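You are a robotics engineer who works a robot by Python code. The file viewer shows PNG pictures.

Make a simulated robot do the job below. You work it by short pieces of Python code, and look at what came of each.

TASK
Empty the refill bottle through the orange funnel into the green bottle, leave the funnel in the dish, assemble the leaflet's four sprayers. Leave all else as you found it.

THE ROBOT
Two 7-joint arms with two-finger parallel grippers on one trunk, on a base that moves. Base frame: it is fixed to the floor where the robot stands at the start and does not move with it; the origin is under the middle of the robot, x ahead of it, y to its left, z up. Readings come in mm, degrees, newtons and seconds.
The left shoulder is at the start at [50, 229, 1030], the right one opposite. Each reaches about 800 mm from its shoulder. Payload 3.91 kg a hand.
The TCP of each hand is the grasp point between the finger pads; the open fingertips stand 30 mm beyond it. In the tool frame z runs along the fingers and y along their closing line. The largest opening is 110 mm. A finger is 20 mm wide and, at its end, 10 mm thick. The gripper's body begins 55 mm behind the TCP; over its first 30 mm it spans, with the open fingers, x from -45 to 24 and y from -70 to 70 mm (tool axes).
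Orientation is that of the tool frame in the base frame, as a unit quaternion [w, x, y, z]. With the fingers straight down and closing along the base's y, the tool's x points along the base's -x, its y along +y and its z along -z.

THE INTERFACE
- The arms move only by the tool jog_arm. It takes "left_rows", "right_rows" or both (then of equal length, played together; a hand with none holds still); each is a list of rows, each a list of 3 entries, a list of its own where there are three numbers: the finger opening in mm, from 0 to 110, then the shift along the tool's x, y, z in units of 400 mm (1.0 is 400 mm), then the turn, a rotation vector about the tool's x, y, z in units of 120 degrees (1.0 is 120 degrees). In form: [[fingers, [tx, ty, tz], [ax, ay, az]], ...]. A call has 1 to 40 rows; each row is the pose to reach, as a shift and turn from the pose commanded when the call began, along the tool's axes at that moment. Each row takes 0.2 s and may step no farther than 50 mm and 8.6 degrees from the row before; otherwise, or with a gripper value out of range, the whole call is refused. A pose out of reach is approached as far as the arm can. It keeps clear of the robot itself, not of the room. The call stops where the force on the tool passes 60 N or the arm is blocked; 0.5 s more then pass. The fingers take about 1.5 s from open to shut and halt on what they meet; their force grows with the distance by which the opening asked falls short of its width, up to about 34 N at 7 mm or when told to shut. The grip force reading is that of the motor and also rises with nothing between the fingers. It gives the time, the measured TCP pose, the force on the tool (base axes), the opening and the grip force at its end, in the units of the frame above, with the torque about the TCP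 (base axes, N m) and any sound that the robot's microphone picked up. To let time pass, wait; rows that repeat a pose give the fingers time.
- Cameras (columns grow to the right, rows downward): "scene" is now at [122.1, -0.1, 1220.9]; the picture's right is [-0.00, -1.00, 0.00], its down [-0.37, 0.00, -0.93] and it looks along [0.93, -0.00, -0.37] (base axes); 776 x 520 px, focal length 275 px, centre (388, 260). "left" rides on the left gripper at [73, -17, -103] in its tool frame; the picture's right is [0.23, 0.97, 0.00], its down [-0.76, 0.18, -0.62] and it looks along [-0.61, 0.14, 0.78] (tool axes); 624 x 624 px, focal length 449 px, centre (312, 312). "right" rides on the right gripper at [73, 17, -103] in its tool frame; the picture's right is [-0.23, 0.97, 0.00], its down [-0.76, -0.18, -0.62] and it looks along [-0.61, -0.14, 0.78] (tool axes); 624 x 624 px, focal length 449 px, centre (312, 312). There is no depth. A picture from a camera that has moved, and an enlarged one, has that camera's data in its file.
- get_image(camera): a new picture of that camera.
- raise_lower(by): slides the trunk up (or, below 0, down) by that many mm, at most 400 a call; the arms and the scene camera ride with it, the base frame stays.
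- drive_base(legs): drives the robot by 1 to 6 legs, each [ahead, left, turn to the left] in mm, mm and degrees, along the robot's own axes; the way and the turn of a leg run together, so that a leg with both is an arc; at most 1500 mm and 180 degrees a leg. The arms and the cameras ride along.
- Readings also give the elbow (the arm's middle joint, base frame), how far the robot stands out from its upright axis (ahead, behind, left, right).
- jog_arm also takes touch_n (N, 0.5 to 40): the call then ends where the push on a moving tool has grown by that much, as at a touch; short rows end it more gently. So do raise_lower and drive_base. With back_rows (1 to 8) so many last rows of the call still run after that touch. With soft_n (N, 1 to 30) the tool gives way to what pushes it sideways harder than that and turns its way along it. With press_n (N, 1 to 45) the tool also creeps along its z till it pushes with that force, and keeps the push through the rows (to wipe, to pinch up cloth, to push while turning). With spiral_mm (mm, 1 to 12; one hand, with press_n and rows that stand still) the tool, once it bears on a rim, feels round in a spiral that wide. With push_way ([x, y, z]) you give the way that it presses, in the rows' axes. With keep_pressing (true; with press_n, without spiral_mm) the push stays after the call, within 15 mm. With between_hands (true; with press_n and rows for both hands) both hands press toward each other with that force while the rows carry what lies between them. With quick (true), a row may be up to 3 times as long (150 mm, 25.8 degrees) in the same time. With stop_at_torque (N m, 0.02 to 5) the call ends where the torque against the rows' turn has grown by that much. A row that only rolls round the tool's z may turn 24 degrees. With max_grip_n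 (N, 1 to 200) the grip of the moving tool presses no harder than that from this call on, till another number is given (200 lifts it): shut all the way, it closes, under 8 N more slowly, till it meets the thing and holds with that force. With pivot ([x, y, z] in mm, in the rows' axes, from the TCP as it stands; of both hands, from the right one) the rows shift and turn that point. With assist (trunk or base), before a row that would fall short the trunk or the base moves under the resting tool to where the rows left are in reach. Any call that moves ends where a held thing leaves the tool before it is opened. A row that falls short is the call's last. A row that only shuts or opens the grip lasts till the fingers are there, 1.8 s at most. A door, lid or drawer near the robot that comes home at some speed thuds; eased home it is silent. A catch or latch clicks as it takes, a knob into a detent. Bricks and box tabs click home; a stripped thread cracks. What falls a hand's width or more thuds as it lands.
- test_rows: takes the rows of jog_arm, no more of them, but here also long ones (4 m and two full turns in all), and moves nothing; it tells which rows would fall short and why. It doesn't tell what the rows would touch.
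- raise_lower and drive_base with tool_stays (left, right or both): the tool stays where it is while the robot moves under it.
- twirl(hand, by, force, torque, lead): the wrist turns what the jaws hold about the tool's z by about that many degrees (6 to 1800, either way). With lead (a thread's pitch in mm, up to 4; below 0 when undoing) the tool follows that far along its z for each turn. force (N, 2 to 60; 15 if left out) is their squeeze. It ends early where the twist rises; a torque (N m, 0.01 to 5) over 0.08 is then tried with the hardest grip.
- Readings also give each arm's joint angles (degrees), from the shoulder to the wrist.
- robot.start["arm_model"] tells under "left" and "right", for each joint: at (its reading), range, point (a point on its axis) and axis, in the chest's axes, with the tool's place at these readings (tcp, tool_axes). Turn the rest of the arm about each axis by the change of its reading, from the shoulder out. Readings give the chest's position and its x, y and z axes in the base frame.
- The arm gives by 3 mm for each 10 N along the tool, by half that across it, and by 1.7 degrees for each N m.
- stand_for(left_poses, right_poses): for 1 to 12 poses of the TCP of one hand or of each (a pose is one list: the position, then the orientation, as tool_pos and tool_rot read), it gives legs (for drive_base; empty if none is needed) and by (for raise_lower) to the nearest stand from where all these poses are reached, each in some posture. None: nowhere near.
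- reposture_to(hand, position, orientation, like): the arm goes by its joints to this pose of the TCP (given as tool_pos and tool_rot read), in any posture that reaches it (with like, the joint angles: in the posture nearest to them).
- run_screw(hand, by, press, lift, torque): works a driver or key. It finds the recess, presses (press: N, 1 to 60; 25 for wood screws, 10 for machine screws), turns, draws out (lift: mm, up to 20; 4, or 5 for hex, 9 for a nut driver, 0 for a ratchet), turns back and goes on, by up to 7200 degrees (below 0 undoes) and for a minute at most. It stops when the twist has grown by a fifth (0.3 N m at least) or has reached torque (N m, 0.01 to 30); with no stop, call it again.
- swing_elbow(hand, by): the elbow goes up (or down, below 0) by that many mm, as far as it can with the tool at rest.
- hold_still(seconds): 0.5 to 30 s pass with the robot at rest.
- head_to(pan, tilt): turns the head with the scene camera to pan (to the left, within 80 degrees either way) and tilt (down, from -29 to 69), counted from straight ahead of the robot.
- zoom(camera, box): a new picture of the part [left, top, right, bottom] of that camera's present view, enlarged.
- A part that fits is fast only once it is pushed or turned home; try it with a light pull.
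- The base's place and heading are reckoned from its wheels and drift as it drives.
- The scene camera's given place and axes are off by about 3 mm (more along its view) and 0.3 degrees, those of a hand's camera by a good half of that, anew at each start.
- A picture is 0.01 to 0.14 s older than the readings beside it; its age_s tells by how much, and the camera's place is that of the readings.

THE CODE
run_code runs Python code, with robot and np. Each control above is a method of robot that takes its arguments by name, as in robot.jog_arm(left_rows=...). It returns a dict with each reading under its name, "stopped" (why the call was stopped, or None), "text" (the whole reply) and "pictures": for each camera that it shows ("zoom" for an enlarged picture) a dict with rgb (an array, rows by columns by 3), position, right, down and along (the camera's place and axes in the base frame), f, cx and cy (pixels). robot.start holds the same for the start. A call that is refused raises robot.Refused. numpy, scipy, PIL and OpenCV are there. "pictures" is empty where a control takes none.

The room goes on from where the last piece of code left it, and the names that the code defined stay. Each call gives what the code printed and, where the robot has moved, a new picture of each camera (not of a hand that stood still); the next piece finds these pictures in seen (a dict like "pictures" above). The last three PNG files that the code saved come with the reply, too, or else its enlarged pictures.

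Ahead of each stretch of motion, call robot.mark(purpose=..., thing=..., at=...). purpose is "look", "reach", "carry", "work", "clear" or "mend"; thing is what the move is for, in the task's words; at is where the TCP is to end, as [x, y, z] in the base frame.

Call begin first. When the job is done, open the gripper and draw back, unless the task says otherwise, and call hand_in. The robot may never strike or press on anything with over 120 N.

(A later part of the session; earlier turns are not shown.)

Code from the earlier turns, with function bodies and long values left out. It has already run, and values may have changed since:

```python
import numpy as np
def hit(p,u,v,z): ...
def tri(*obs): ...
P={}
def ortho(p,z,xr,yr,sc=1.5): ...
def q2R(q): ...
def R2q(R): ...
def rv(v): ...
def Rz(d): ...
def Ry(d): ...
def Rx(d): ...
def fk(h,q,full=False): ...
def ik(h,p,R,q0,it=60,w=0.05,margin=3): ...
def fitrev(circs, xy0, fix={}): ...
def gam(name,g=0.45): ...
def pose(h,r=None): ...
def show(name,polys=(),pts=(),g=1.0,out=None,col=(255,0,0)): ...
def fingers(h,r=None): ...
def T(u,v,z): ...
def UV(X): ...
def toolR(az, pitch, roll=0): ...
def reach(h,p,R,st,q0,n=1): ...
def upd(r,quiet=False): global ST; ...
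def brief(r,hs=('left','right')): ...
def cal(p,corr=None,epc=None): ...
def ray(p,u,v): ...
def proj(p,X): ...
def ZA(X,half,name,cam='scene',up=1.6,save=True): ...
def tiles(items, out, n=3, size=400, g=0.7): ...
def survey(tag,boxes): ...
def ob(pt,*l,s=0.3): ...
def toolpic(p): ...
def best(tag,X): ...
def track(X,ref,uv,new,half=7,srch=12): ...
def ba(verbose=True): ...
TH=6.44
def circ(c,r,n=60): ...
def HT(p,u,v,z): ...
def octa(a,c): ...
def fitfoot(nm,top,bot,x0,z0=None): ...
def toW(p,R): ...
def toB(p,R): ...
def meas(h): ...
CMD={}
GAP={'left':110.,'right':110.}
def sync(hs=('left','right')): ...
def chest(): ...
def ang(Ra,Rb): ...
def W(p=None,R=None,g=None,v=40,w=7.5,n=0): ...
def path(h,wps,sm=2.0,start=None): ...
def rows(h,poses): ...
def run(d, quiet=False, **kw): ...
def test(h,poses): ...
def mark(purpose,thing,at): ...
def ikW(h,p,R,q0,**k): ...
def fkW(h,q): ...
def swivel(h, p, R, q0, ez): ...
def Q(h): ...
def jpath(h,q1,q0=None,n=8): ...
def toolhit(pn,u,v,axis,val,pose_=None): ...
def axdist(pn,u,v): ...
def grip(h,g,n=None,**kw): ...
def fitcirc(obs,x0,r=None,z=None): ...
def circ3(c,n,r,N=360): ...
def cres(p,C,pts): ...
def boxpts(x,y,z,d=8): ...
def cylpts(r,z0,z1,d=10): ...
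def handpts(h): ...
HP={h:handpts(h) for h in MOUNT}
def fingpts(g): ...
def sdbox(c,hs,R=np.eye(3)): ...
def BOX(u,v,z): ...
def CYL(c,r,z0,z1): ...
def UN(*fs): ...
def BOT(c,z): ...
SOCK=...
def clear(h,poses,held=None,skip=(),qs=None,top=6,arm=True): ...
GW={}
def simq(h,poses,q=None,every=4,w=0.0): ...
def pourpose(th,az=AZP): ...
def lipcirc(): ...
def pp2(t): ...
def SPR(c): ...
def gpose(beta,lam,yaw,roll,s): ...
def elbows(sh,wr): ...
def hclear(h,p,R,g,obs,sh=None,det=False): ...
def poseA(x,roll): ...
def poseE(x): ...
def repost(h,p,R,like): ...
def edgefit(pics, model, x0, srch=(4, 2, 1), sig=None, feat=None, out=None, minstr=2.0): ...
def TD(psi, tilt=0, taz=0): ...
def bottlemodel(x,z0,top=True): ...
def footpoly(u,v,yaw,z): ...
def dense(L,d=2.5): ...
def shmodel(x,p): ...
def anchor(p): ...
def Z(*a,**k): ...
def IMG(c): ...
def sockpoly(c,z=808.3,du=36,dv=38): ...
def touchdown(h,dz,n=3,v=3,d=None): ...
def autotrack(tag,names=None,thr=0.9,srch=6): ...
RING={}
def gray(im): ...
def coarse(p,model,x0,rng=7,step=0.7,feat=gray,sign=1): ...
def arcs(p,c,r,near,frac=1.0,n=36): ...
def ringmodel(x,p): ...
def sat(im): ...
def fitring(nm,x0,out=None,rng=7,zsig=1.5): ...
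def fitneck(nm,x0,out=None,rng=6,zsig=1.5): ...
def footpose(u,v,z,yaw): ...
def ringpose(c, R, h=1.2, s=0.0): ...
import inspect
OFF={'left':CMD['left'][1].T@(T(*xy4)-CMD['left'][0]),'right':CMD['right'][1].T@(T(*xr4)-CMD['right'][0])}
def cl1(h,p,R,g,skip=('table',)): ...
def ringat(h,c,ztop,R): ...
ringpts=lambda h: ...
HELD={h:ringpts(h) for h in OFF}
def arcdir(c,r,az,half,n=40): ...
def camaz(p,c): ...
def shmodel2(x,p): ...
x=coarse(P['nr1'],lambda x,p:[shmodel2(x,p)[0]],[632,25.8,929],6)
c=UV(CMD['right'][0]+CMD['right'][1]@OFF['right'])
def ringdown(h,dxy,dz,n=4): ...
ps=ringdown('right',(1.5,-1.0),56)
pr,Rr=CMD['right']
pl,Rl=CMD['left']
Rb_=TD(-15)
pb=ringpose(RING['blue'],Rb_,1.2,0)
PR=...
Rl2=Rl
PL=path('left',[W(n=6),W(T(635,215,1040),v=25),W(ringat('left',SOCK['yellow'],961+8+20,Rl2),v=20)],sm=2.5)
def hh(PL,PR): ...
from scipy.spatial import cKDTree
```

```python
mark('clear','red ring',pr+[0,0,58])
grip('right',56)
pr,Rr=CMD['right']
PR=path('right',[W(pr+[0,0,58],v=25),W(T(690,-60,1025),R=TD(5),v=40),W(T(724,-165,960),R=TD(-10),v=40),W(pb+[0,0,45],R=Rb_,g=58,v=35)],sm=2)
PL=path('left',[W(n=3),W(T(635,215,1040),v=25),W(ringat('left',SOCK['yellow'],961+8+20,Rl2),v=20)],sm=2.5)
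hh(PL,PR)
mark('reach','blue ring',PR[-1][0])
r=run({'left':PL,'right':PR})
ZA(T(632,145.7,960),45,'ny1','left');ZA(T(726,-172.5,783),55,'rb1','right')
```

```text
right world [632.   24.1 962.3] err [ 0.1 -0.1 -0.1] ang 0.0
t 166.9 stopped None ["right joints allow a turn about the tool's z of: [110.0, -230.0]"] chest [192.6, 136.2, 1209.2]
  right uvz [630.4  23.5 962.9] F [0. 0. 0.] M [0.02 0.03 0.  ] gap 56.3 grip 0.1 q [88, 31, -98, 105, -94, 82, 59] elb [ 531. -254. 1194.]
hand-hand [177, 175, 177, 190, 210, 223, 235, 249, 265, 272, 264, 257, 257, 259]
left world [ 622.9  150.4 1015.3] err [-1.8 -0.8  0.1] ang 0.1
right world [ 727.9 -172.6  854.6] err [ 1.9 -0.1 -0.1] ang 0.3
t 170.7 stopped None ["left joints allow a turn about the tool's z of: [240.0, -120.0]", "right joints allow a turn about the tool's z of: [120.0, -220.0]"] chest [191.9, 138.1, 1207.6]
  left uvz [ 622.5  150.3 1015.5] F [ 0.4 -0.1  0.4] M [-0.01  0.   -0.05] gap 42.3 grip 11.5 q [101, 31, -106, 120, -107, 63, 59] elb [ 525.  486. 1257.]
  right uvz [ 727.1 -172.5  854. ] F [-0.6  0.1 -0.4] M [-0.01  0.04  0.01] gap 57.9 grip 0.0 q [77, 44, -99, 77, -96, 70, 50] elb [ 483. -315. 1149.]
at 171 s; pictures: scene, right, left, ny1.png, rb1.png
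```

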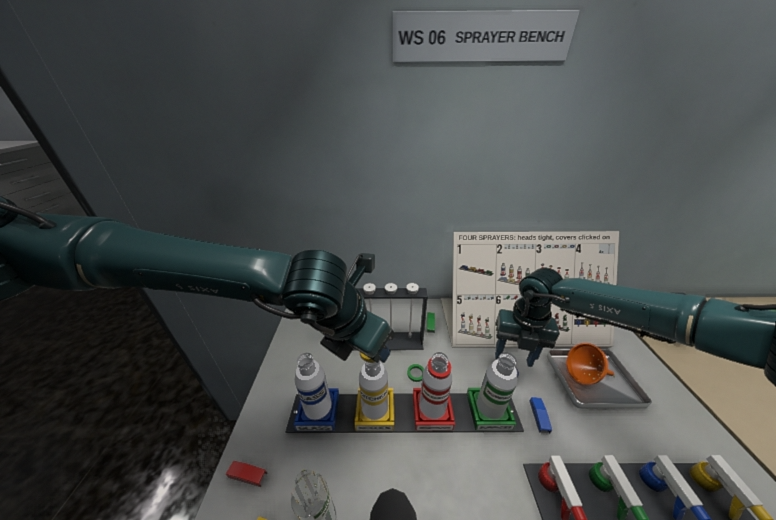

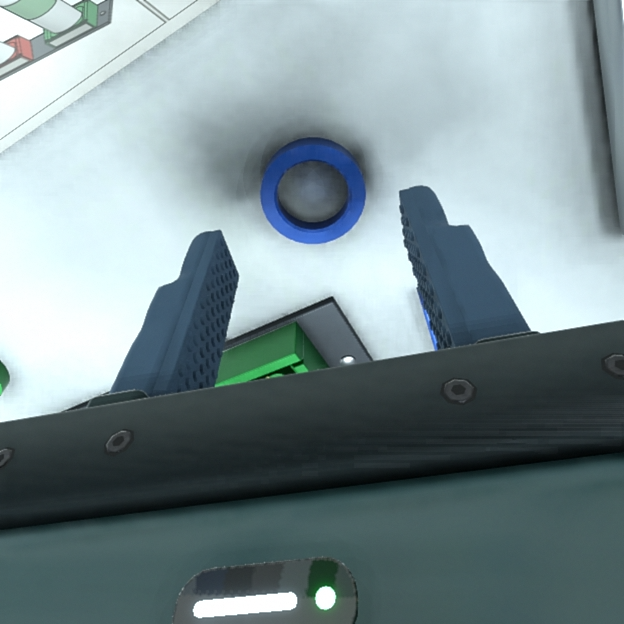

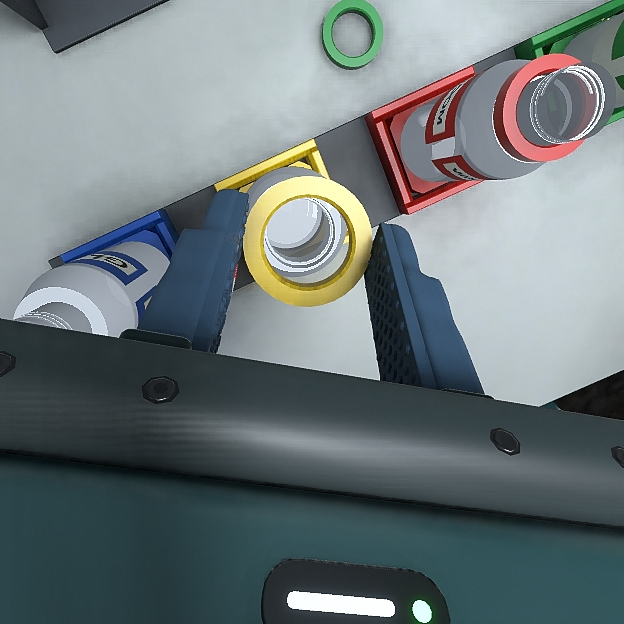

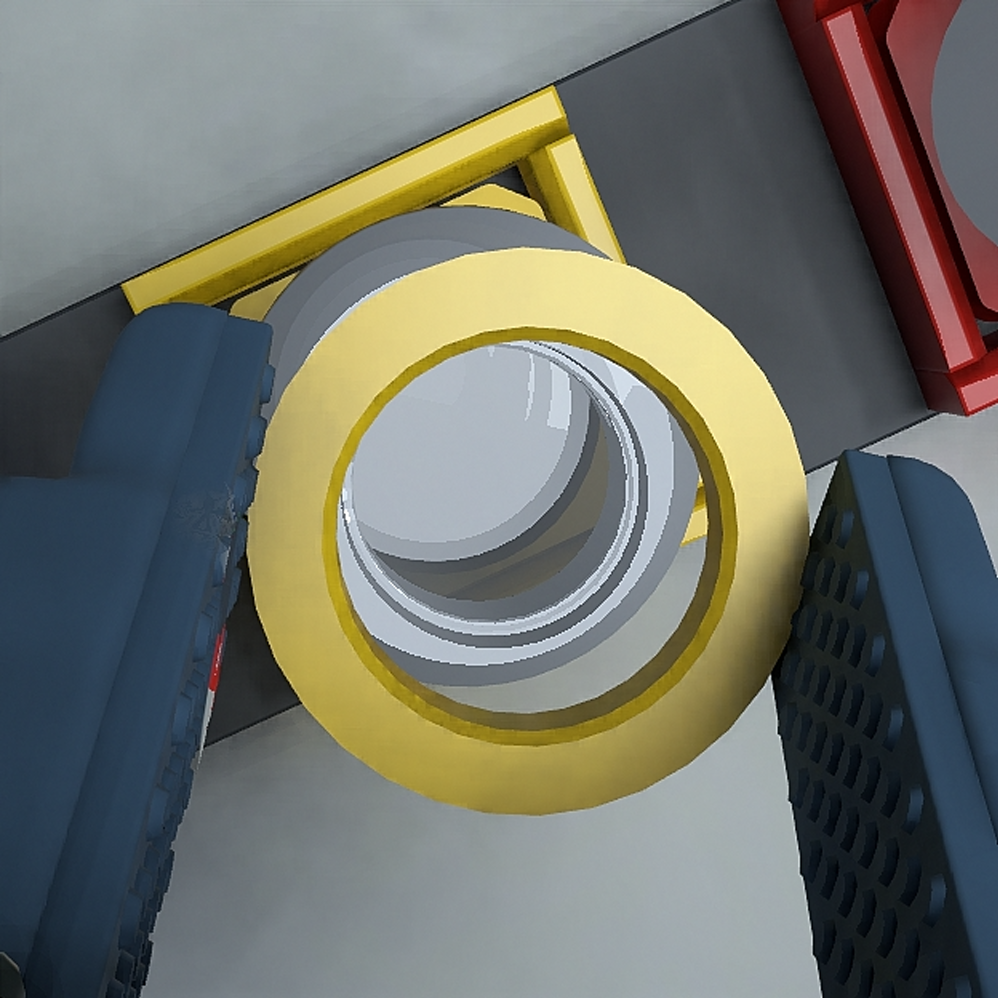

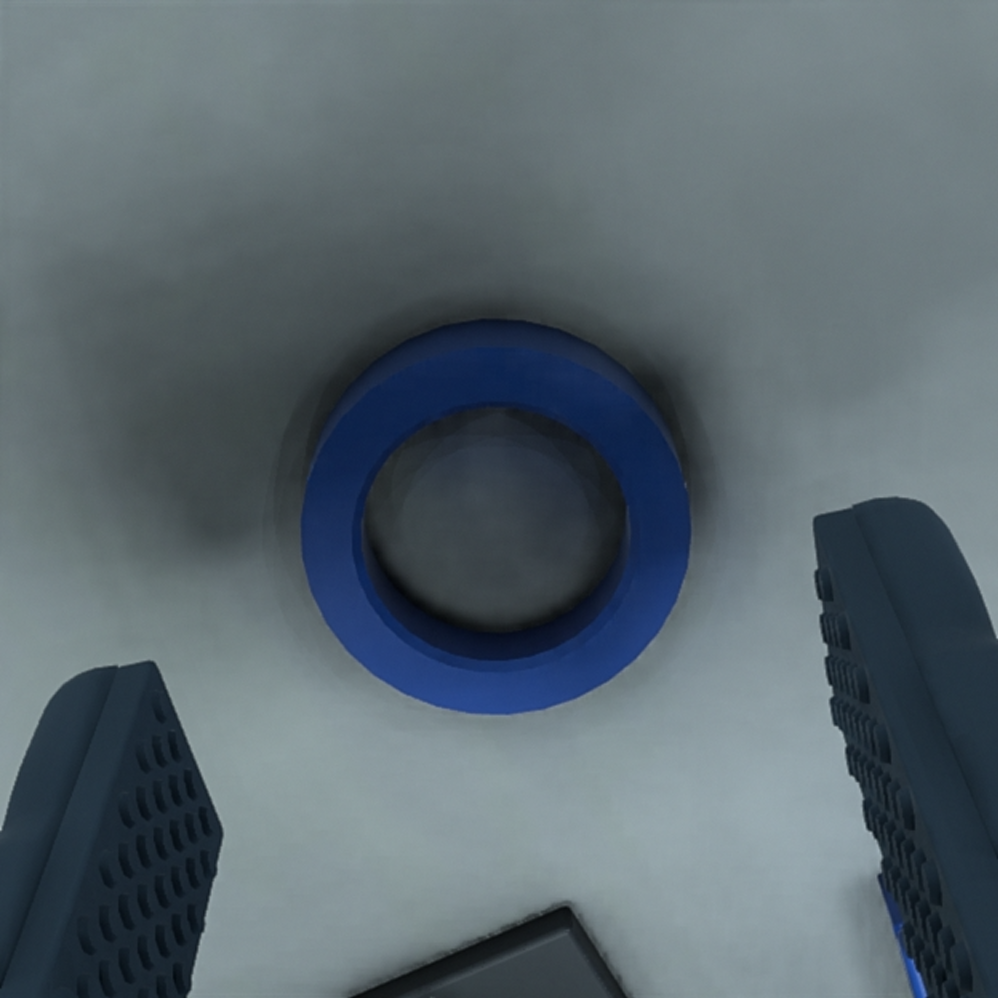

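```python
xb=fitring('rb1',[726,-172.5,786.5],'rb1f',rng=4)
p=P['ny1']
def m_y(x,p):
    c=T(*x[:3]);return [arcdir(c,21,-165,62,40),arcdir(c,21,35,16,10)]
show('ny1',m_y([630.5,145.7,929],p)+[circ(T(630.5,145.7,960),14)],out='ny1a')
x=coarse(p,m_y,[630.5,145.7,929],3,step=0.4)
xn=edgefit([p],m_y,x,srch=(0.8,0.5),out=['ny1f'],sig=[20,20,1.5])
c=UV(CMD['left'][0]+CMD['left'][1]@OFF['left']);print('ring pred',c)
xr=fitring('ny1',c,None,rng=2)
```

```text
fit [ 722.99 -170.66  786.24] n 70 inl 0.94
fit [632.33 145.76 928.57] n 46 inl 0.98
ring pred [631.47 145.46 989.03]
fit [631.44 145.45 988.78] n 62 inl 0.87
at 171 s; pictures: rb1f.png, ny1a.png, ny1f.png
```

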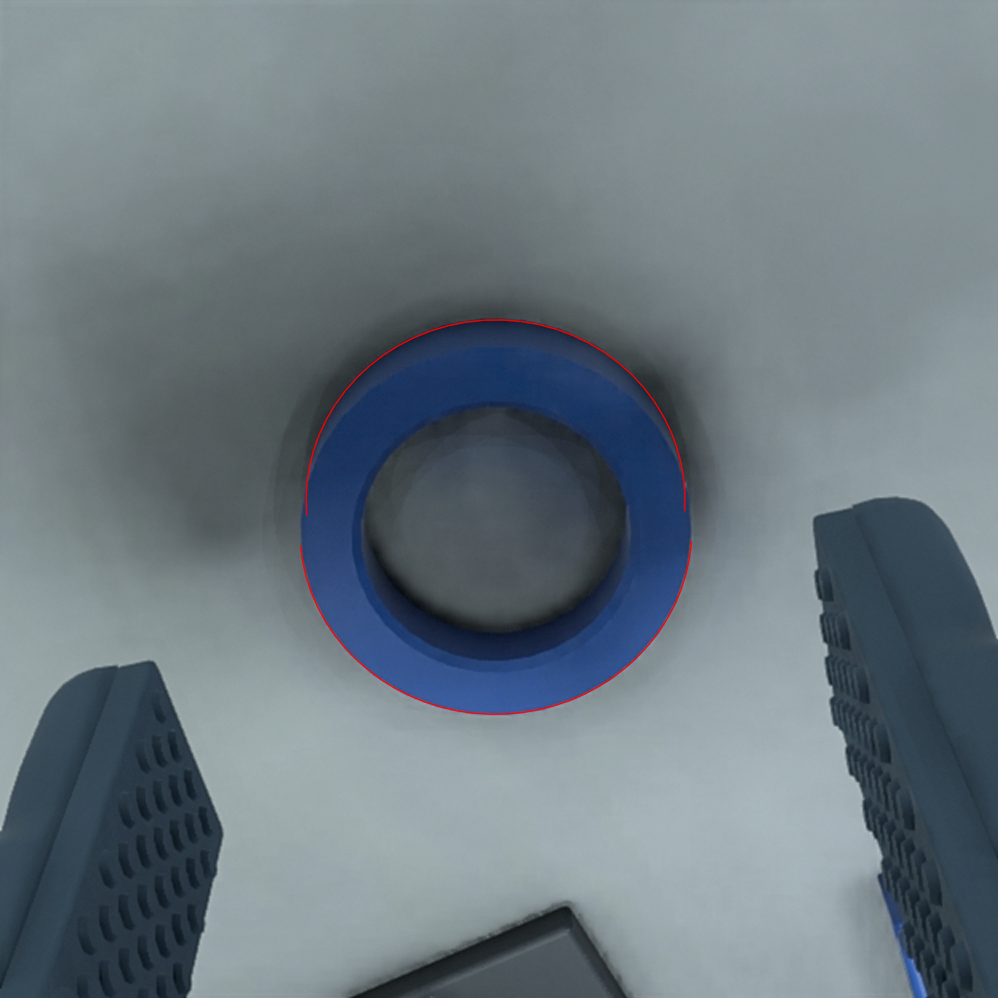

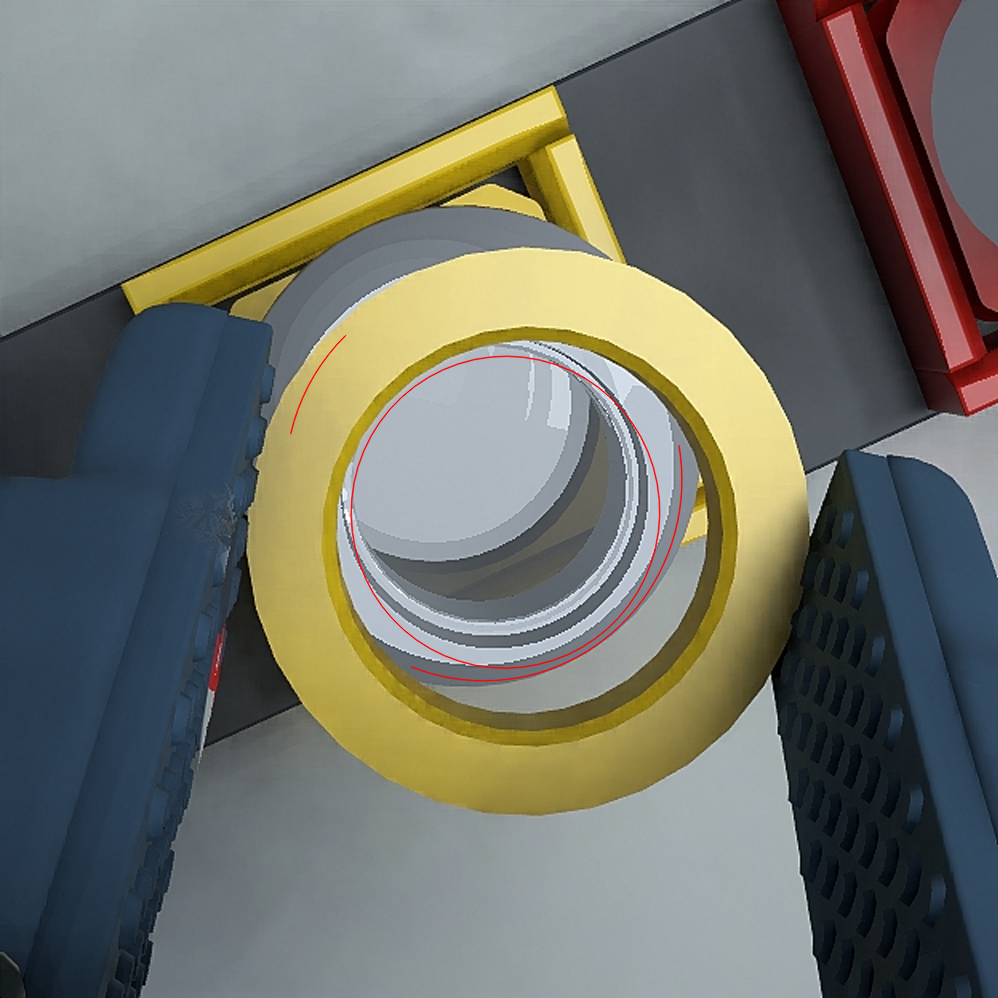

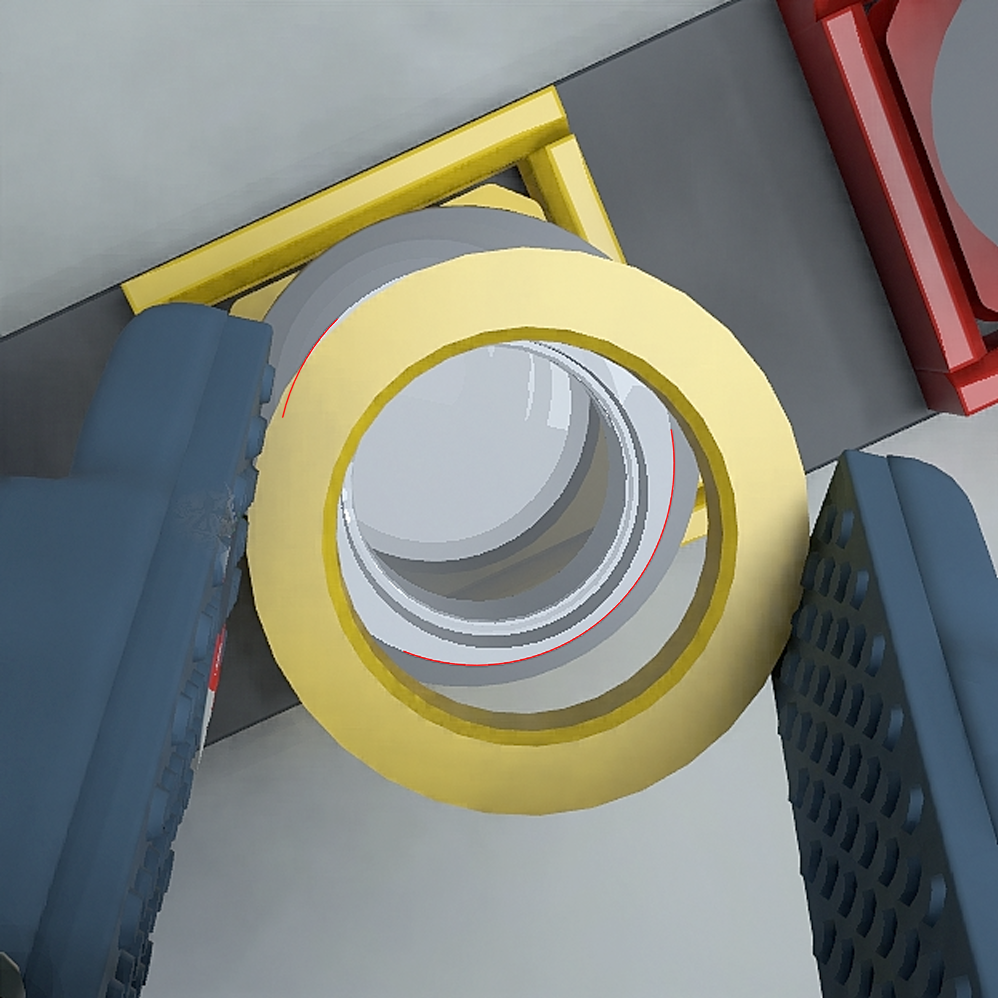

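```python
PL=ringdown('left',(0.85,0.3),54)
pr,Rr=CMD['right'];tg=T(xb[0],xb[1],xb[2]-8+31.6)
PR=path('right',[W(np.r_[tg[:2],pr[2]-18],v=5),W(tg,v=5,g=54)],sm=1)
print(len(PL),len(PR))
mark('carry','yellow ring',PL[-1][0])
r=run({'left':PL,'right':PR},touch_n=4)
print('ring top',UV(CMD['left'][0]+CMD['left'][1]@OFF['left']))
ZA(T(632,145.7,940),50,'ny2','left');ZA(T(632,145.7,940),60,'ny2s','scene');ZA(T(*xb),50,'rb2','right')
```

```text
12 11
left world [624.9 151.  964.4] err [-0.1 -0.3  3.2] ang 0.0
right world [ 723.6 -171.1  810.6] err [ 0.6 -0.5  0.7] ang 0.4
t 173.8 stopped stopped in row 12 (left hand): the force on the tool changed by as much as was asked; the commanded pose now lies on the row's line, as far along as the tool got ["left joints allow a turn about the tool's z of: [260.0, -160.0]", "right joints allow a turn about the tool's z of: [120.0, -220.0]", "stopped in row 12 (left hand): the force on the tool changed by as much as was asked; the commanded pose now lies on the row's line, as far along as the tool got"] chest [190.7, 137.1, 1209.1]
  left uvz [623.6 150.5 964.2] F [-0.6  0.2 -0.3] M [-0.01 -0.01 -0.02] gap 42.3 grip 12.4 q [95, 30, -110, 118, -116, 60, 62] elb [ 534.  480. 1227.]
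  right uvz [ 723.9 -171.9  810.7] F [-0.9  0.8  0.5] M [ 0.02 -0.01 -0.01] gap 54.9 grip 0.0 q [72, 42, -100, 73, -98, 65, 49] elb [ 483. -305. 1130.]
ring top [632.2  145.49 938.19]
at 174 s; pictures: scene, right, left, ny2.png, ny2s.png, rb2.png
```

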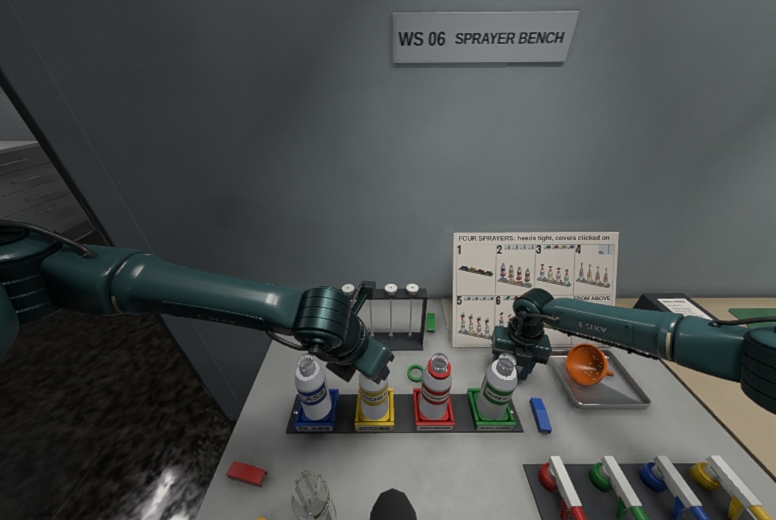

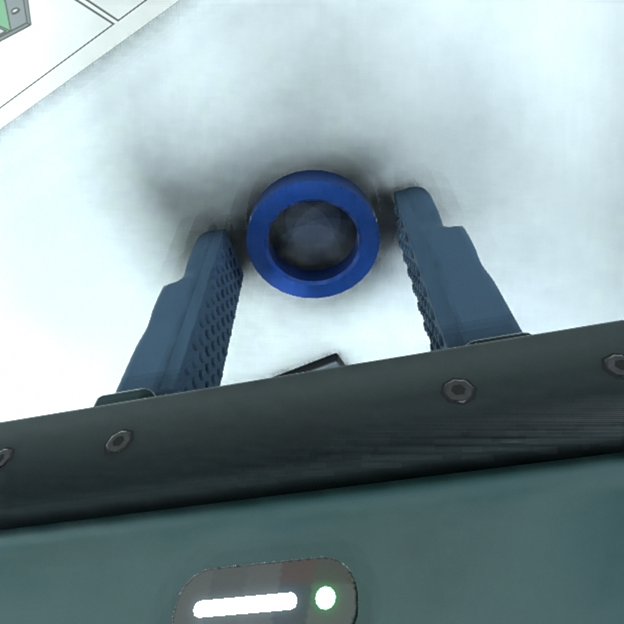

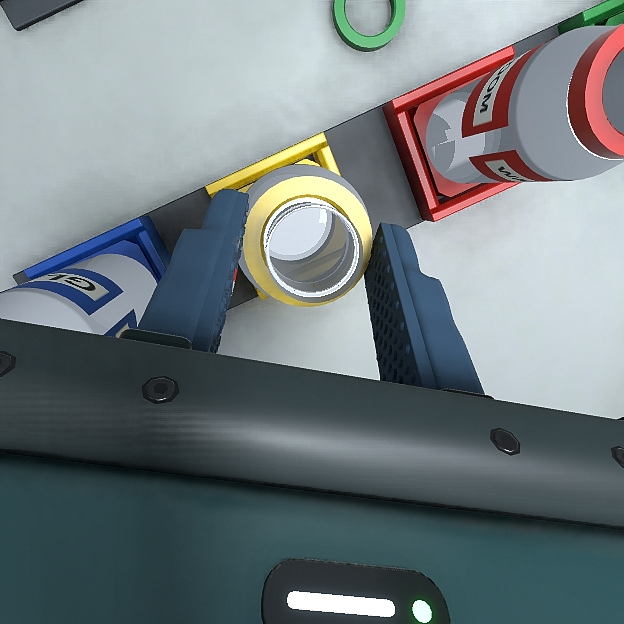

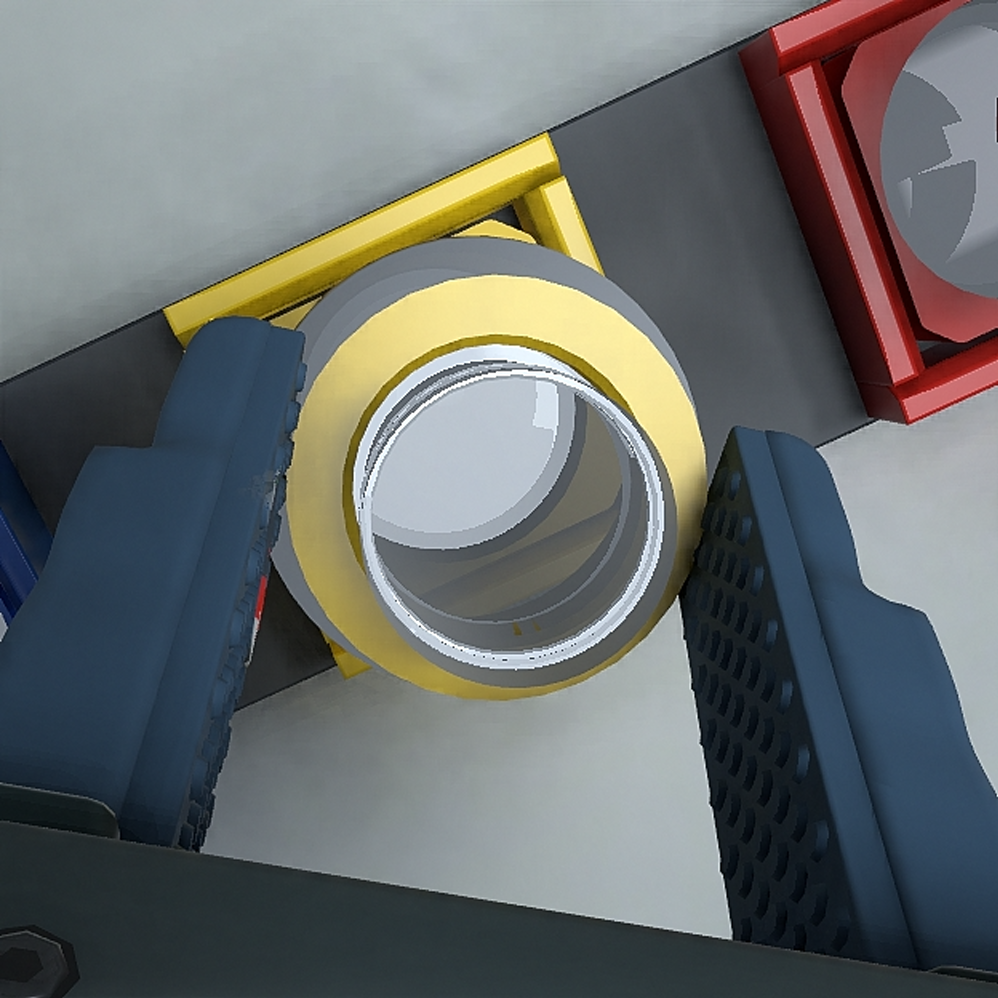

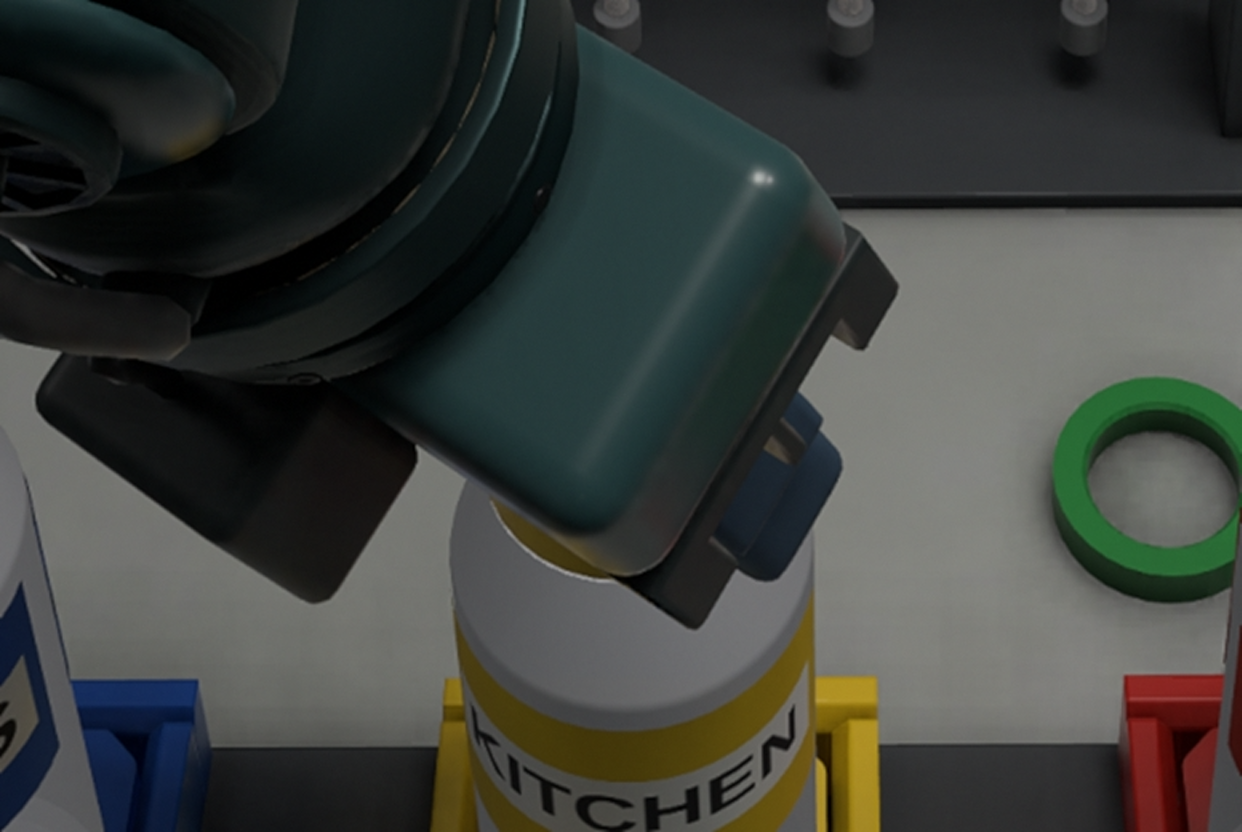

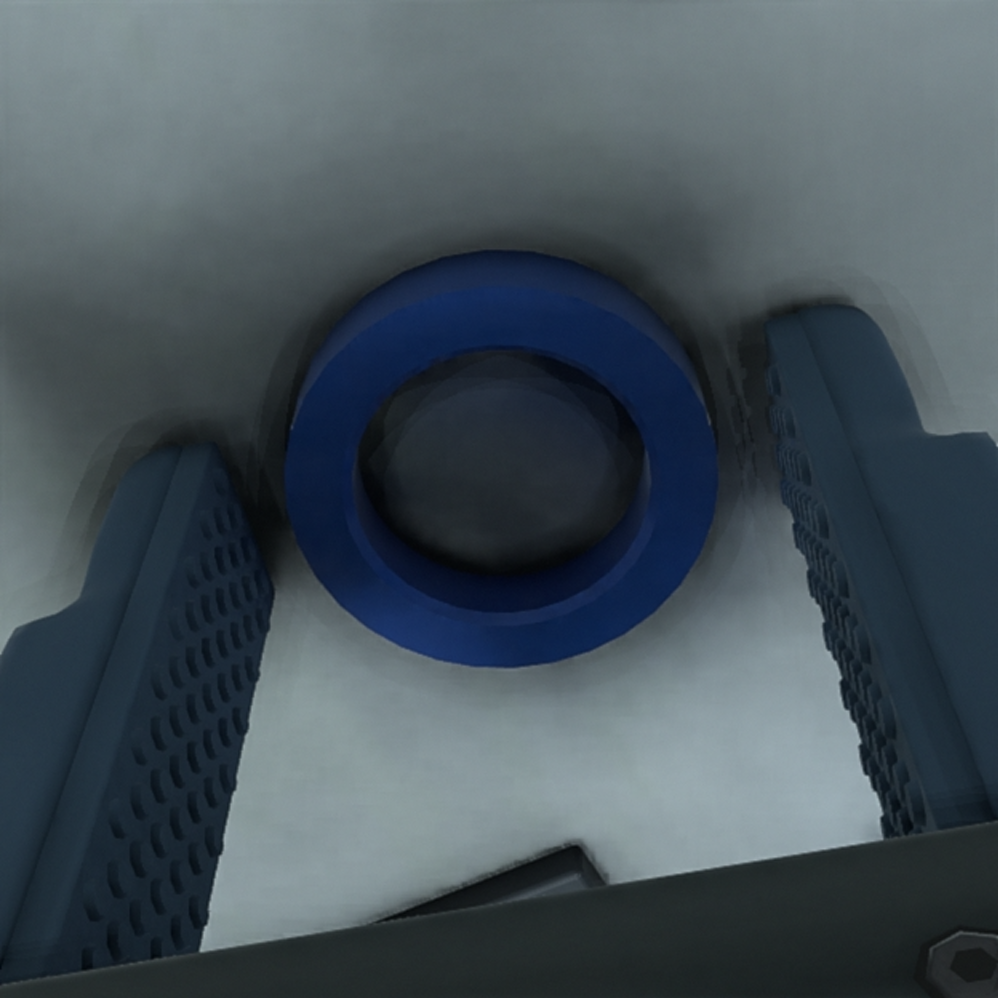

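```python
mark('reach','blue ring',CMD['right'][0])
r=run({'left':[(CMD['left'][0],CMD['left'][1],56)],'right':[(CMD['right'][0],CMD['right'][1],0)]},max_grip_n=14)
ZA(T(*xb),45,'rb3','right');xb3=fitring('rb3',xb,None,rng=3)
OFF['right']=CMD['right'][1].T@(T(*xb3)-CMD['right'][0]);print(OFF['right'])
HELD['right']=ringpts('right');GW['right']=42;GW['left']=0
pr,Rr=CMD['right'];pl,Rl=CMD['left']
Rr2=TD(20)
PL=path('left',[W(pl+[0,0,58],v=25),W(T(640,260,1060),v=40),W(T(700,500,1070),R=TD(-10,18,-10),g=40,v=42)],sm=2.5)
PR=path('right',[W(pr+T(0,0,20),v=12),W(T(722,-168,930),v=40),W(T(700,-100,1030),R=TD(-3),v=40),W(T(635,180,1035),R=Rr2,v=42),W(ringat('right',SOCK['blue'],961+8+22,Rr2),v=25)],sm=2.5)
print(len(PL),len(PR))
clear('left',PL,skip=('table',));clear('right',PR,held=HELD['right'],skip=('table',));hh(PL,PR)
test('left',PL);test('right',PR)
```

```text
left world [624.7 151.8 963.6] err [-0.2  0.9 -0.8] ang 0.0
right world [ 723.6 -171.1  810.6] err [0. 0. 0.] ang 0.0
t 175.4 stopped None ["left joints allow a turn about the tool's z of: [260.0, -160.0]", "right joints allow a turn about the tool's z of: [120.0, -220.0]"] chest [190.8, 137.1, 1209.2]
  left uvz [624.1 151.6 963.7] F [ 0.8 -0.3 -0.9] M [-0.01  0.04  0.01] gap 56.0 grip 0.1 q [95, 30, -110, 118, -116, 60, 62] elb [ 533.  484. 1225.]
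  right uvz [ 723.9 -171.9  810.7] F [-0.4  0.2 -0.1] M [-0.01  0.02  0.  ] gap 42.3 grip 13.3 q [72, 42, -100, 73, -98, 65, 49] elb [ 483. -305. 1130.]
fit [ 724.04 -171.32  787.1 ] n 70 inl 0.91
[ 0.38 -0.08 23.48]
14 21
clear: [(10, 'fing-yellow', 0), (56, 'fing-blue', 4), (58, 'hand-blue', 0), (61, 'hand-yellow', 0), (62, 'fing-red', 0), (102, 'hand-red', 0)] q end [ 111.   72. -108.  101.  -89.   74.   19.]
clear: [(24, 'held-blue', 20), (25, 'fing-blue', 20), (41, 'fing-yellow', 16), (41, 'held-red', 11), (41, 'held-yellow', 15), (42, 'hand-green', 2)] q end [ 91. -13. -93.  66. -88.  88.  59.]
hand-hand [241, 242, 245, 256, 277, 300, 316, 332, 337, 338, 335, 330, 312, 282, 245, 212, 185, 162, 142, 130, 126]
test: every row is in reach
test: right hand would fall short: row 15, 16, 17, 18, 19, 20, 21 (row 15: the arm would meet the other arm; short by 13.0 mm and 1.0 degrees; the last pose is in reach with the trunk moved by -150.0 mm; with assist the robot looks for a place from which the rows are in reach)
at 175 s; pictures: scene, right, left, rb3.png
```

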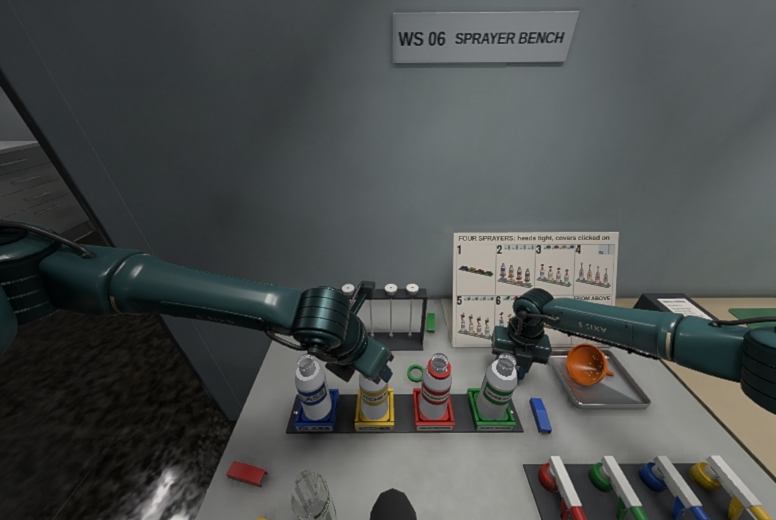

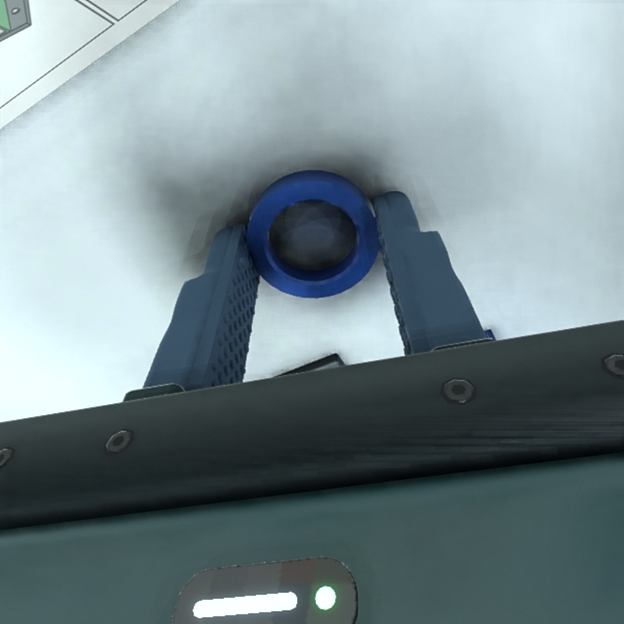

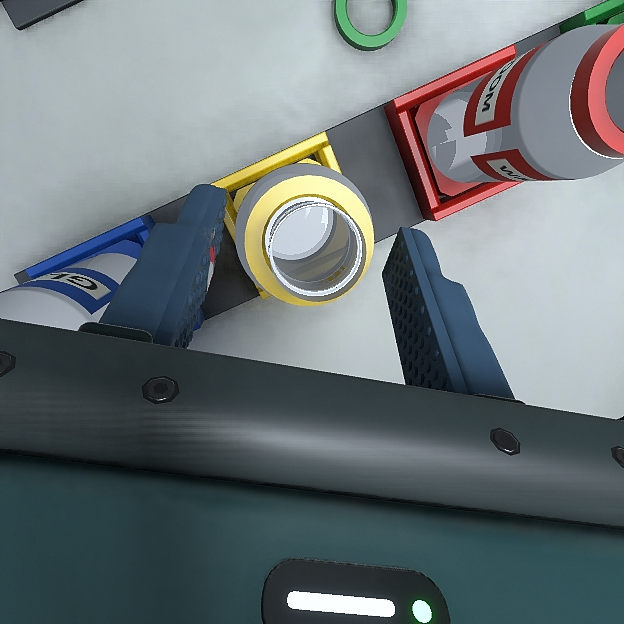

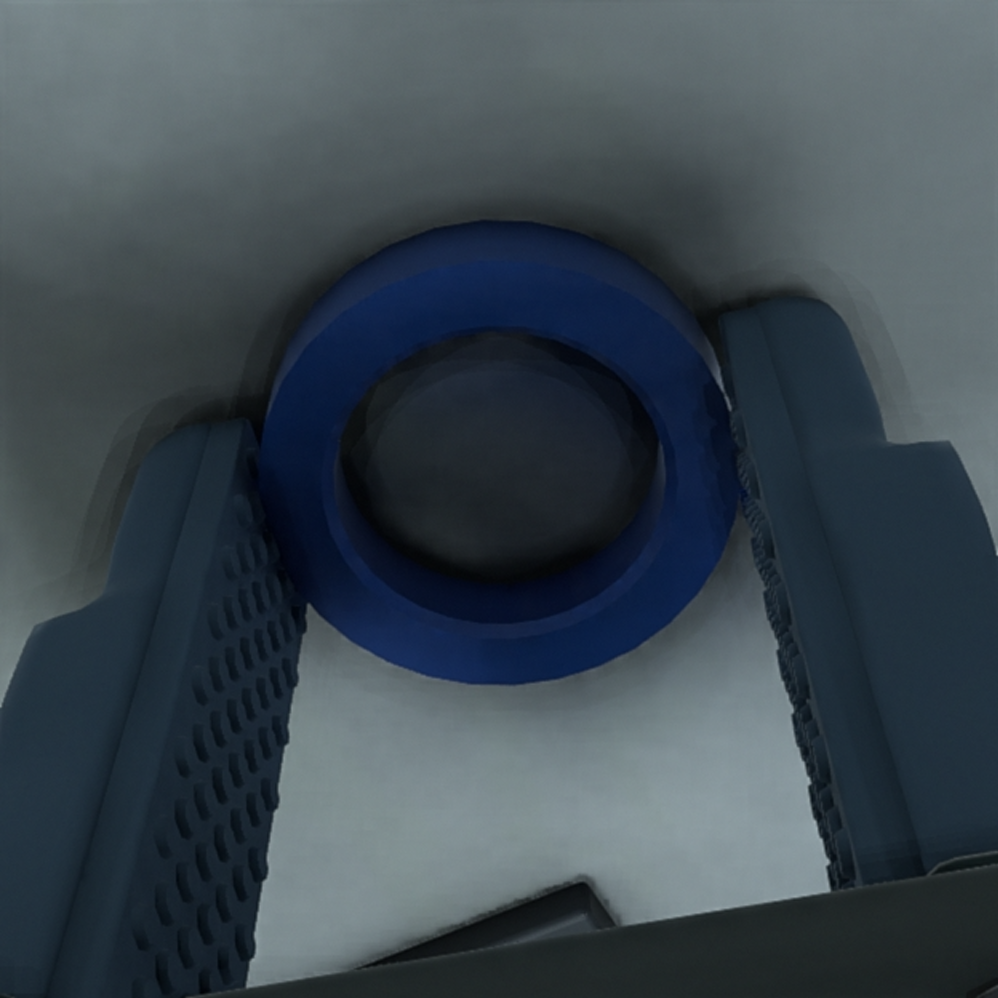

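```python
def test2(d):
    N=max(len(v) for v in d.values());d={h:v+[v[-1]]*(N-len(v)) for h,v in d.items()}
    k=max(1,int(np.ceil(N/40)))
    t=robot.test_rows(**{h+'_rows':rows(h,v[::-1][::k][::-1]) for h,v in d.items()})['text'];print('test2:',t);return t
t=test2({'left':PL,'right':PR})
if 'every row' in t:
    mark('carry','blue ring',PR[-1][0])
    r=run({'left':PL,'right':PR})
    ZA(T(632,265.5,965),60,'nb1','right')
    x=coarse(P['nb1'],lambda x,p:[shmodel2(x,p)[0]],[632,265.5,929],6)
    xn=edgefit([P['nb1']],shmodel2,list(x)+[14],srch=(1.0,0.6),out=['nb1f'],minstr=2,sig=[20,20,3,2])
    c=UV(CMD['right'][0]+CMD['right'][1]@OFF['right']);print('ring pred',c)
    xr=fitring('nb1',c,None,rng=2)
```

```text
test2: every row is in reach
left world [ 698.8  499.  1071.1] err [-1.2 -1.   1.1] ang 0.2
right world [ 632.4  266.2 1014.3] err [ 0.7  0.9 -0.2] ang 0.3
t 179.9 stopped None ["left joints allow a turn about the tool's z of: [190.0, -150.0]", "right joints allow a turn about the tool's z of: [110.0, -230.0]"] chest [190.8, 136.7, 1207.9]
  left uvz [ 696.5  498.3 1071.8] F [-0.1  0.2  0.7] M [-0.01  0.02  0.01] gap 40.2 grip 0.1 q [110, 72, -106, 101, -89, 75, 19] elb [ 363.  632. 1243.]
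  right uvz [ 630.3  266.4 1014.6] F [ 0.2  0.4 -0.2] M [-0.03 -0.03  0.02] gap 42.0 grip 12.6 q [91, -13, -92, 66, -88, 88, 59] elb [ 553.  -26. 1212.]
fit [631.82 265.1  930.37  13.93] n 88 inl 1.00
ring pred [632.18 265.79 990.95]
fit [632.03 265.82 990.69] n 66 inl 0.82
at 180 s; pictures: scene, right, left, nb1.png, nb1f.png
```

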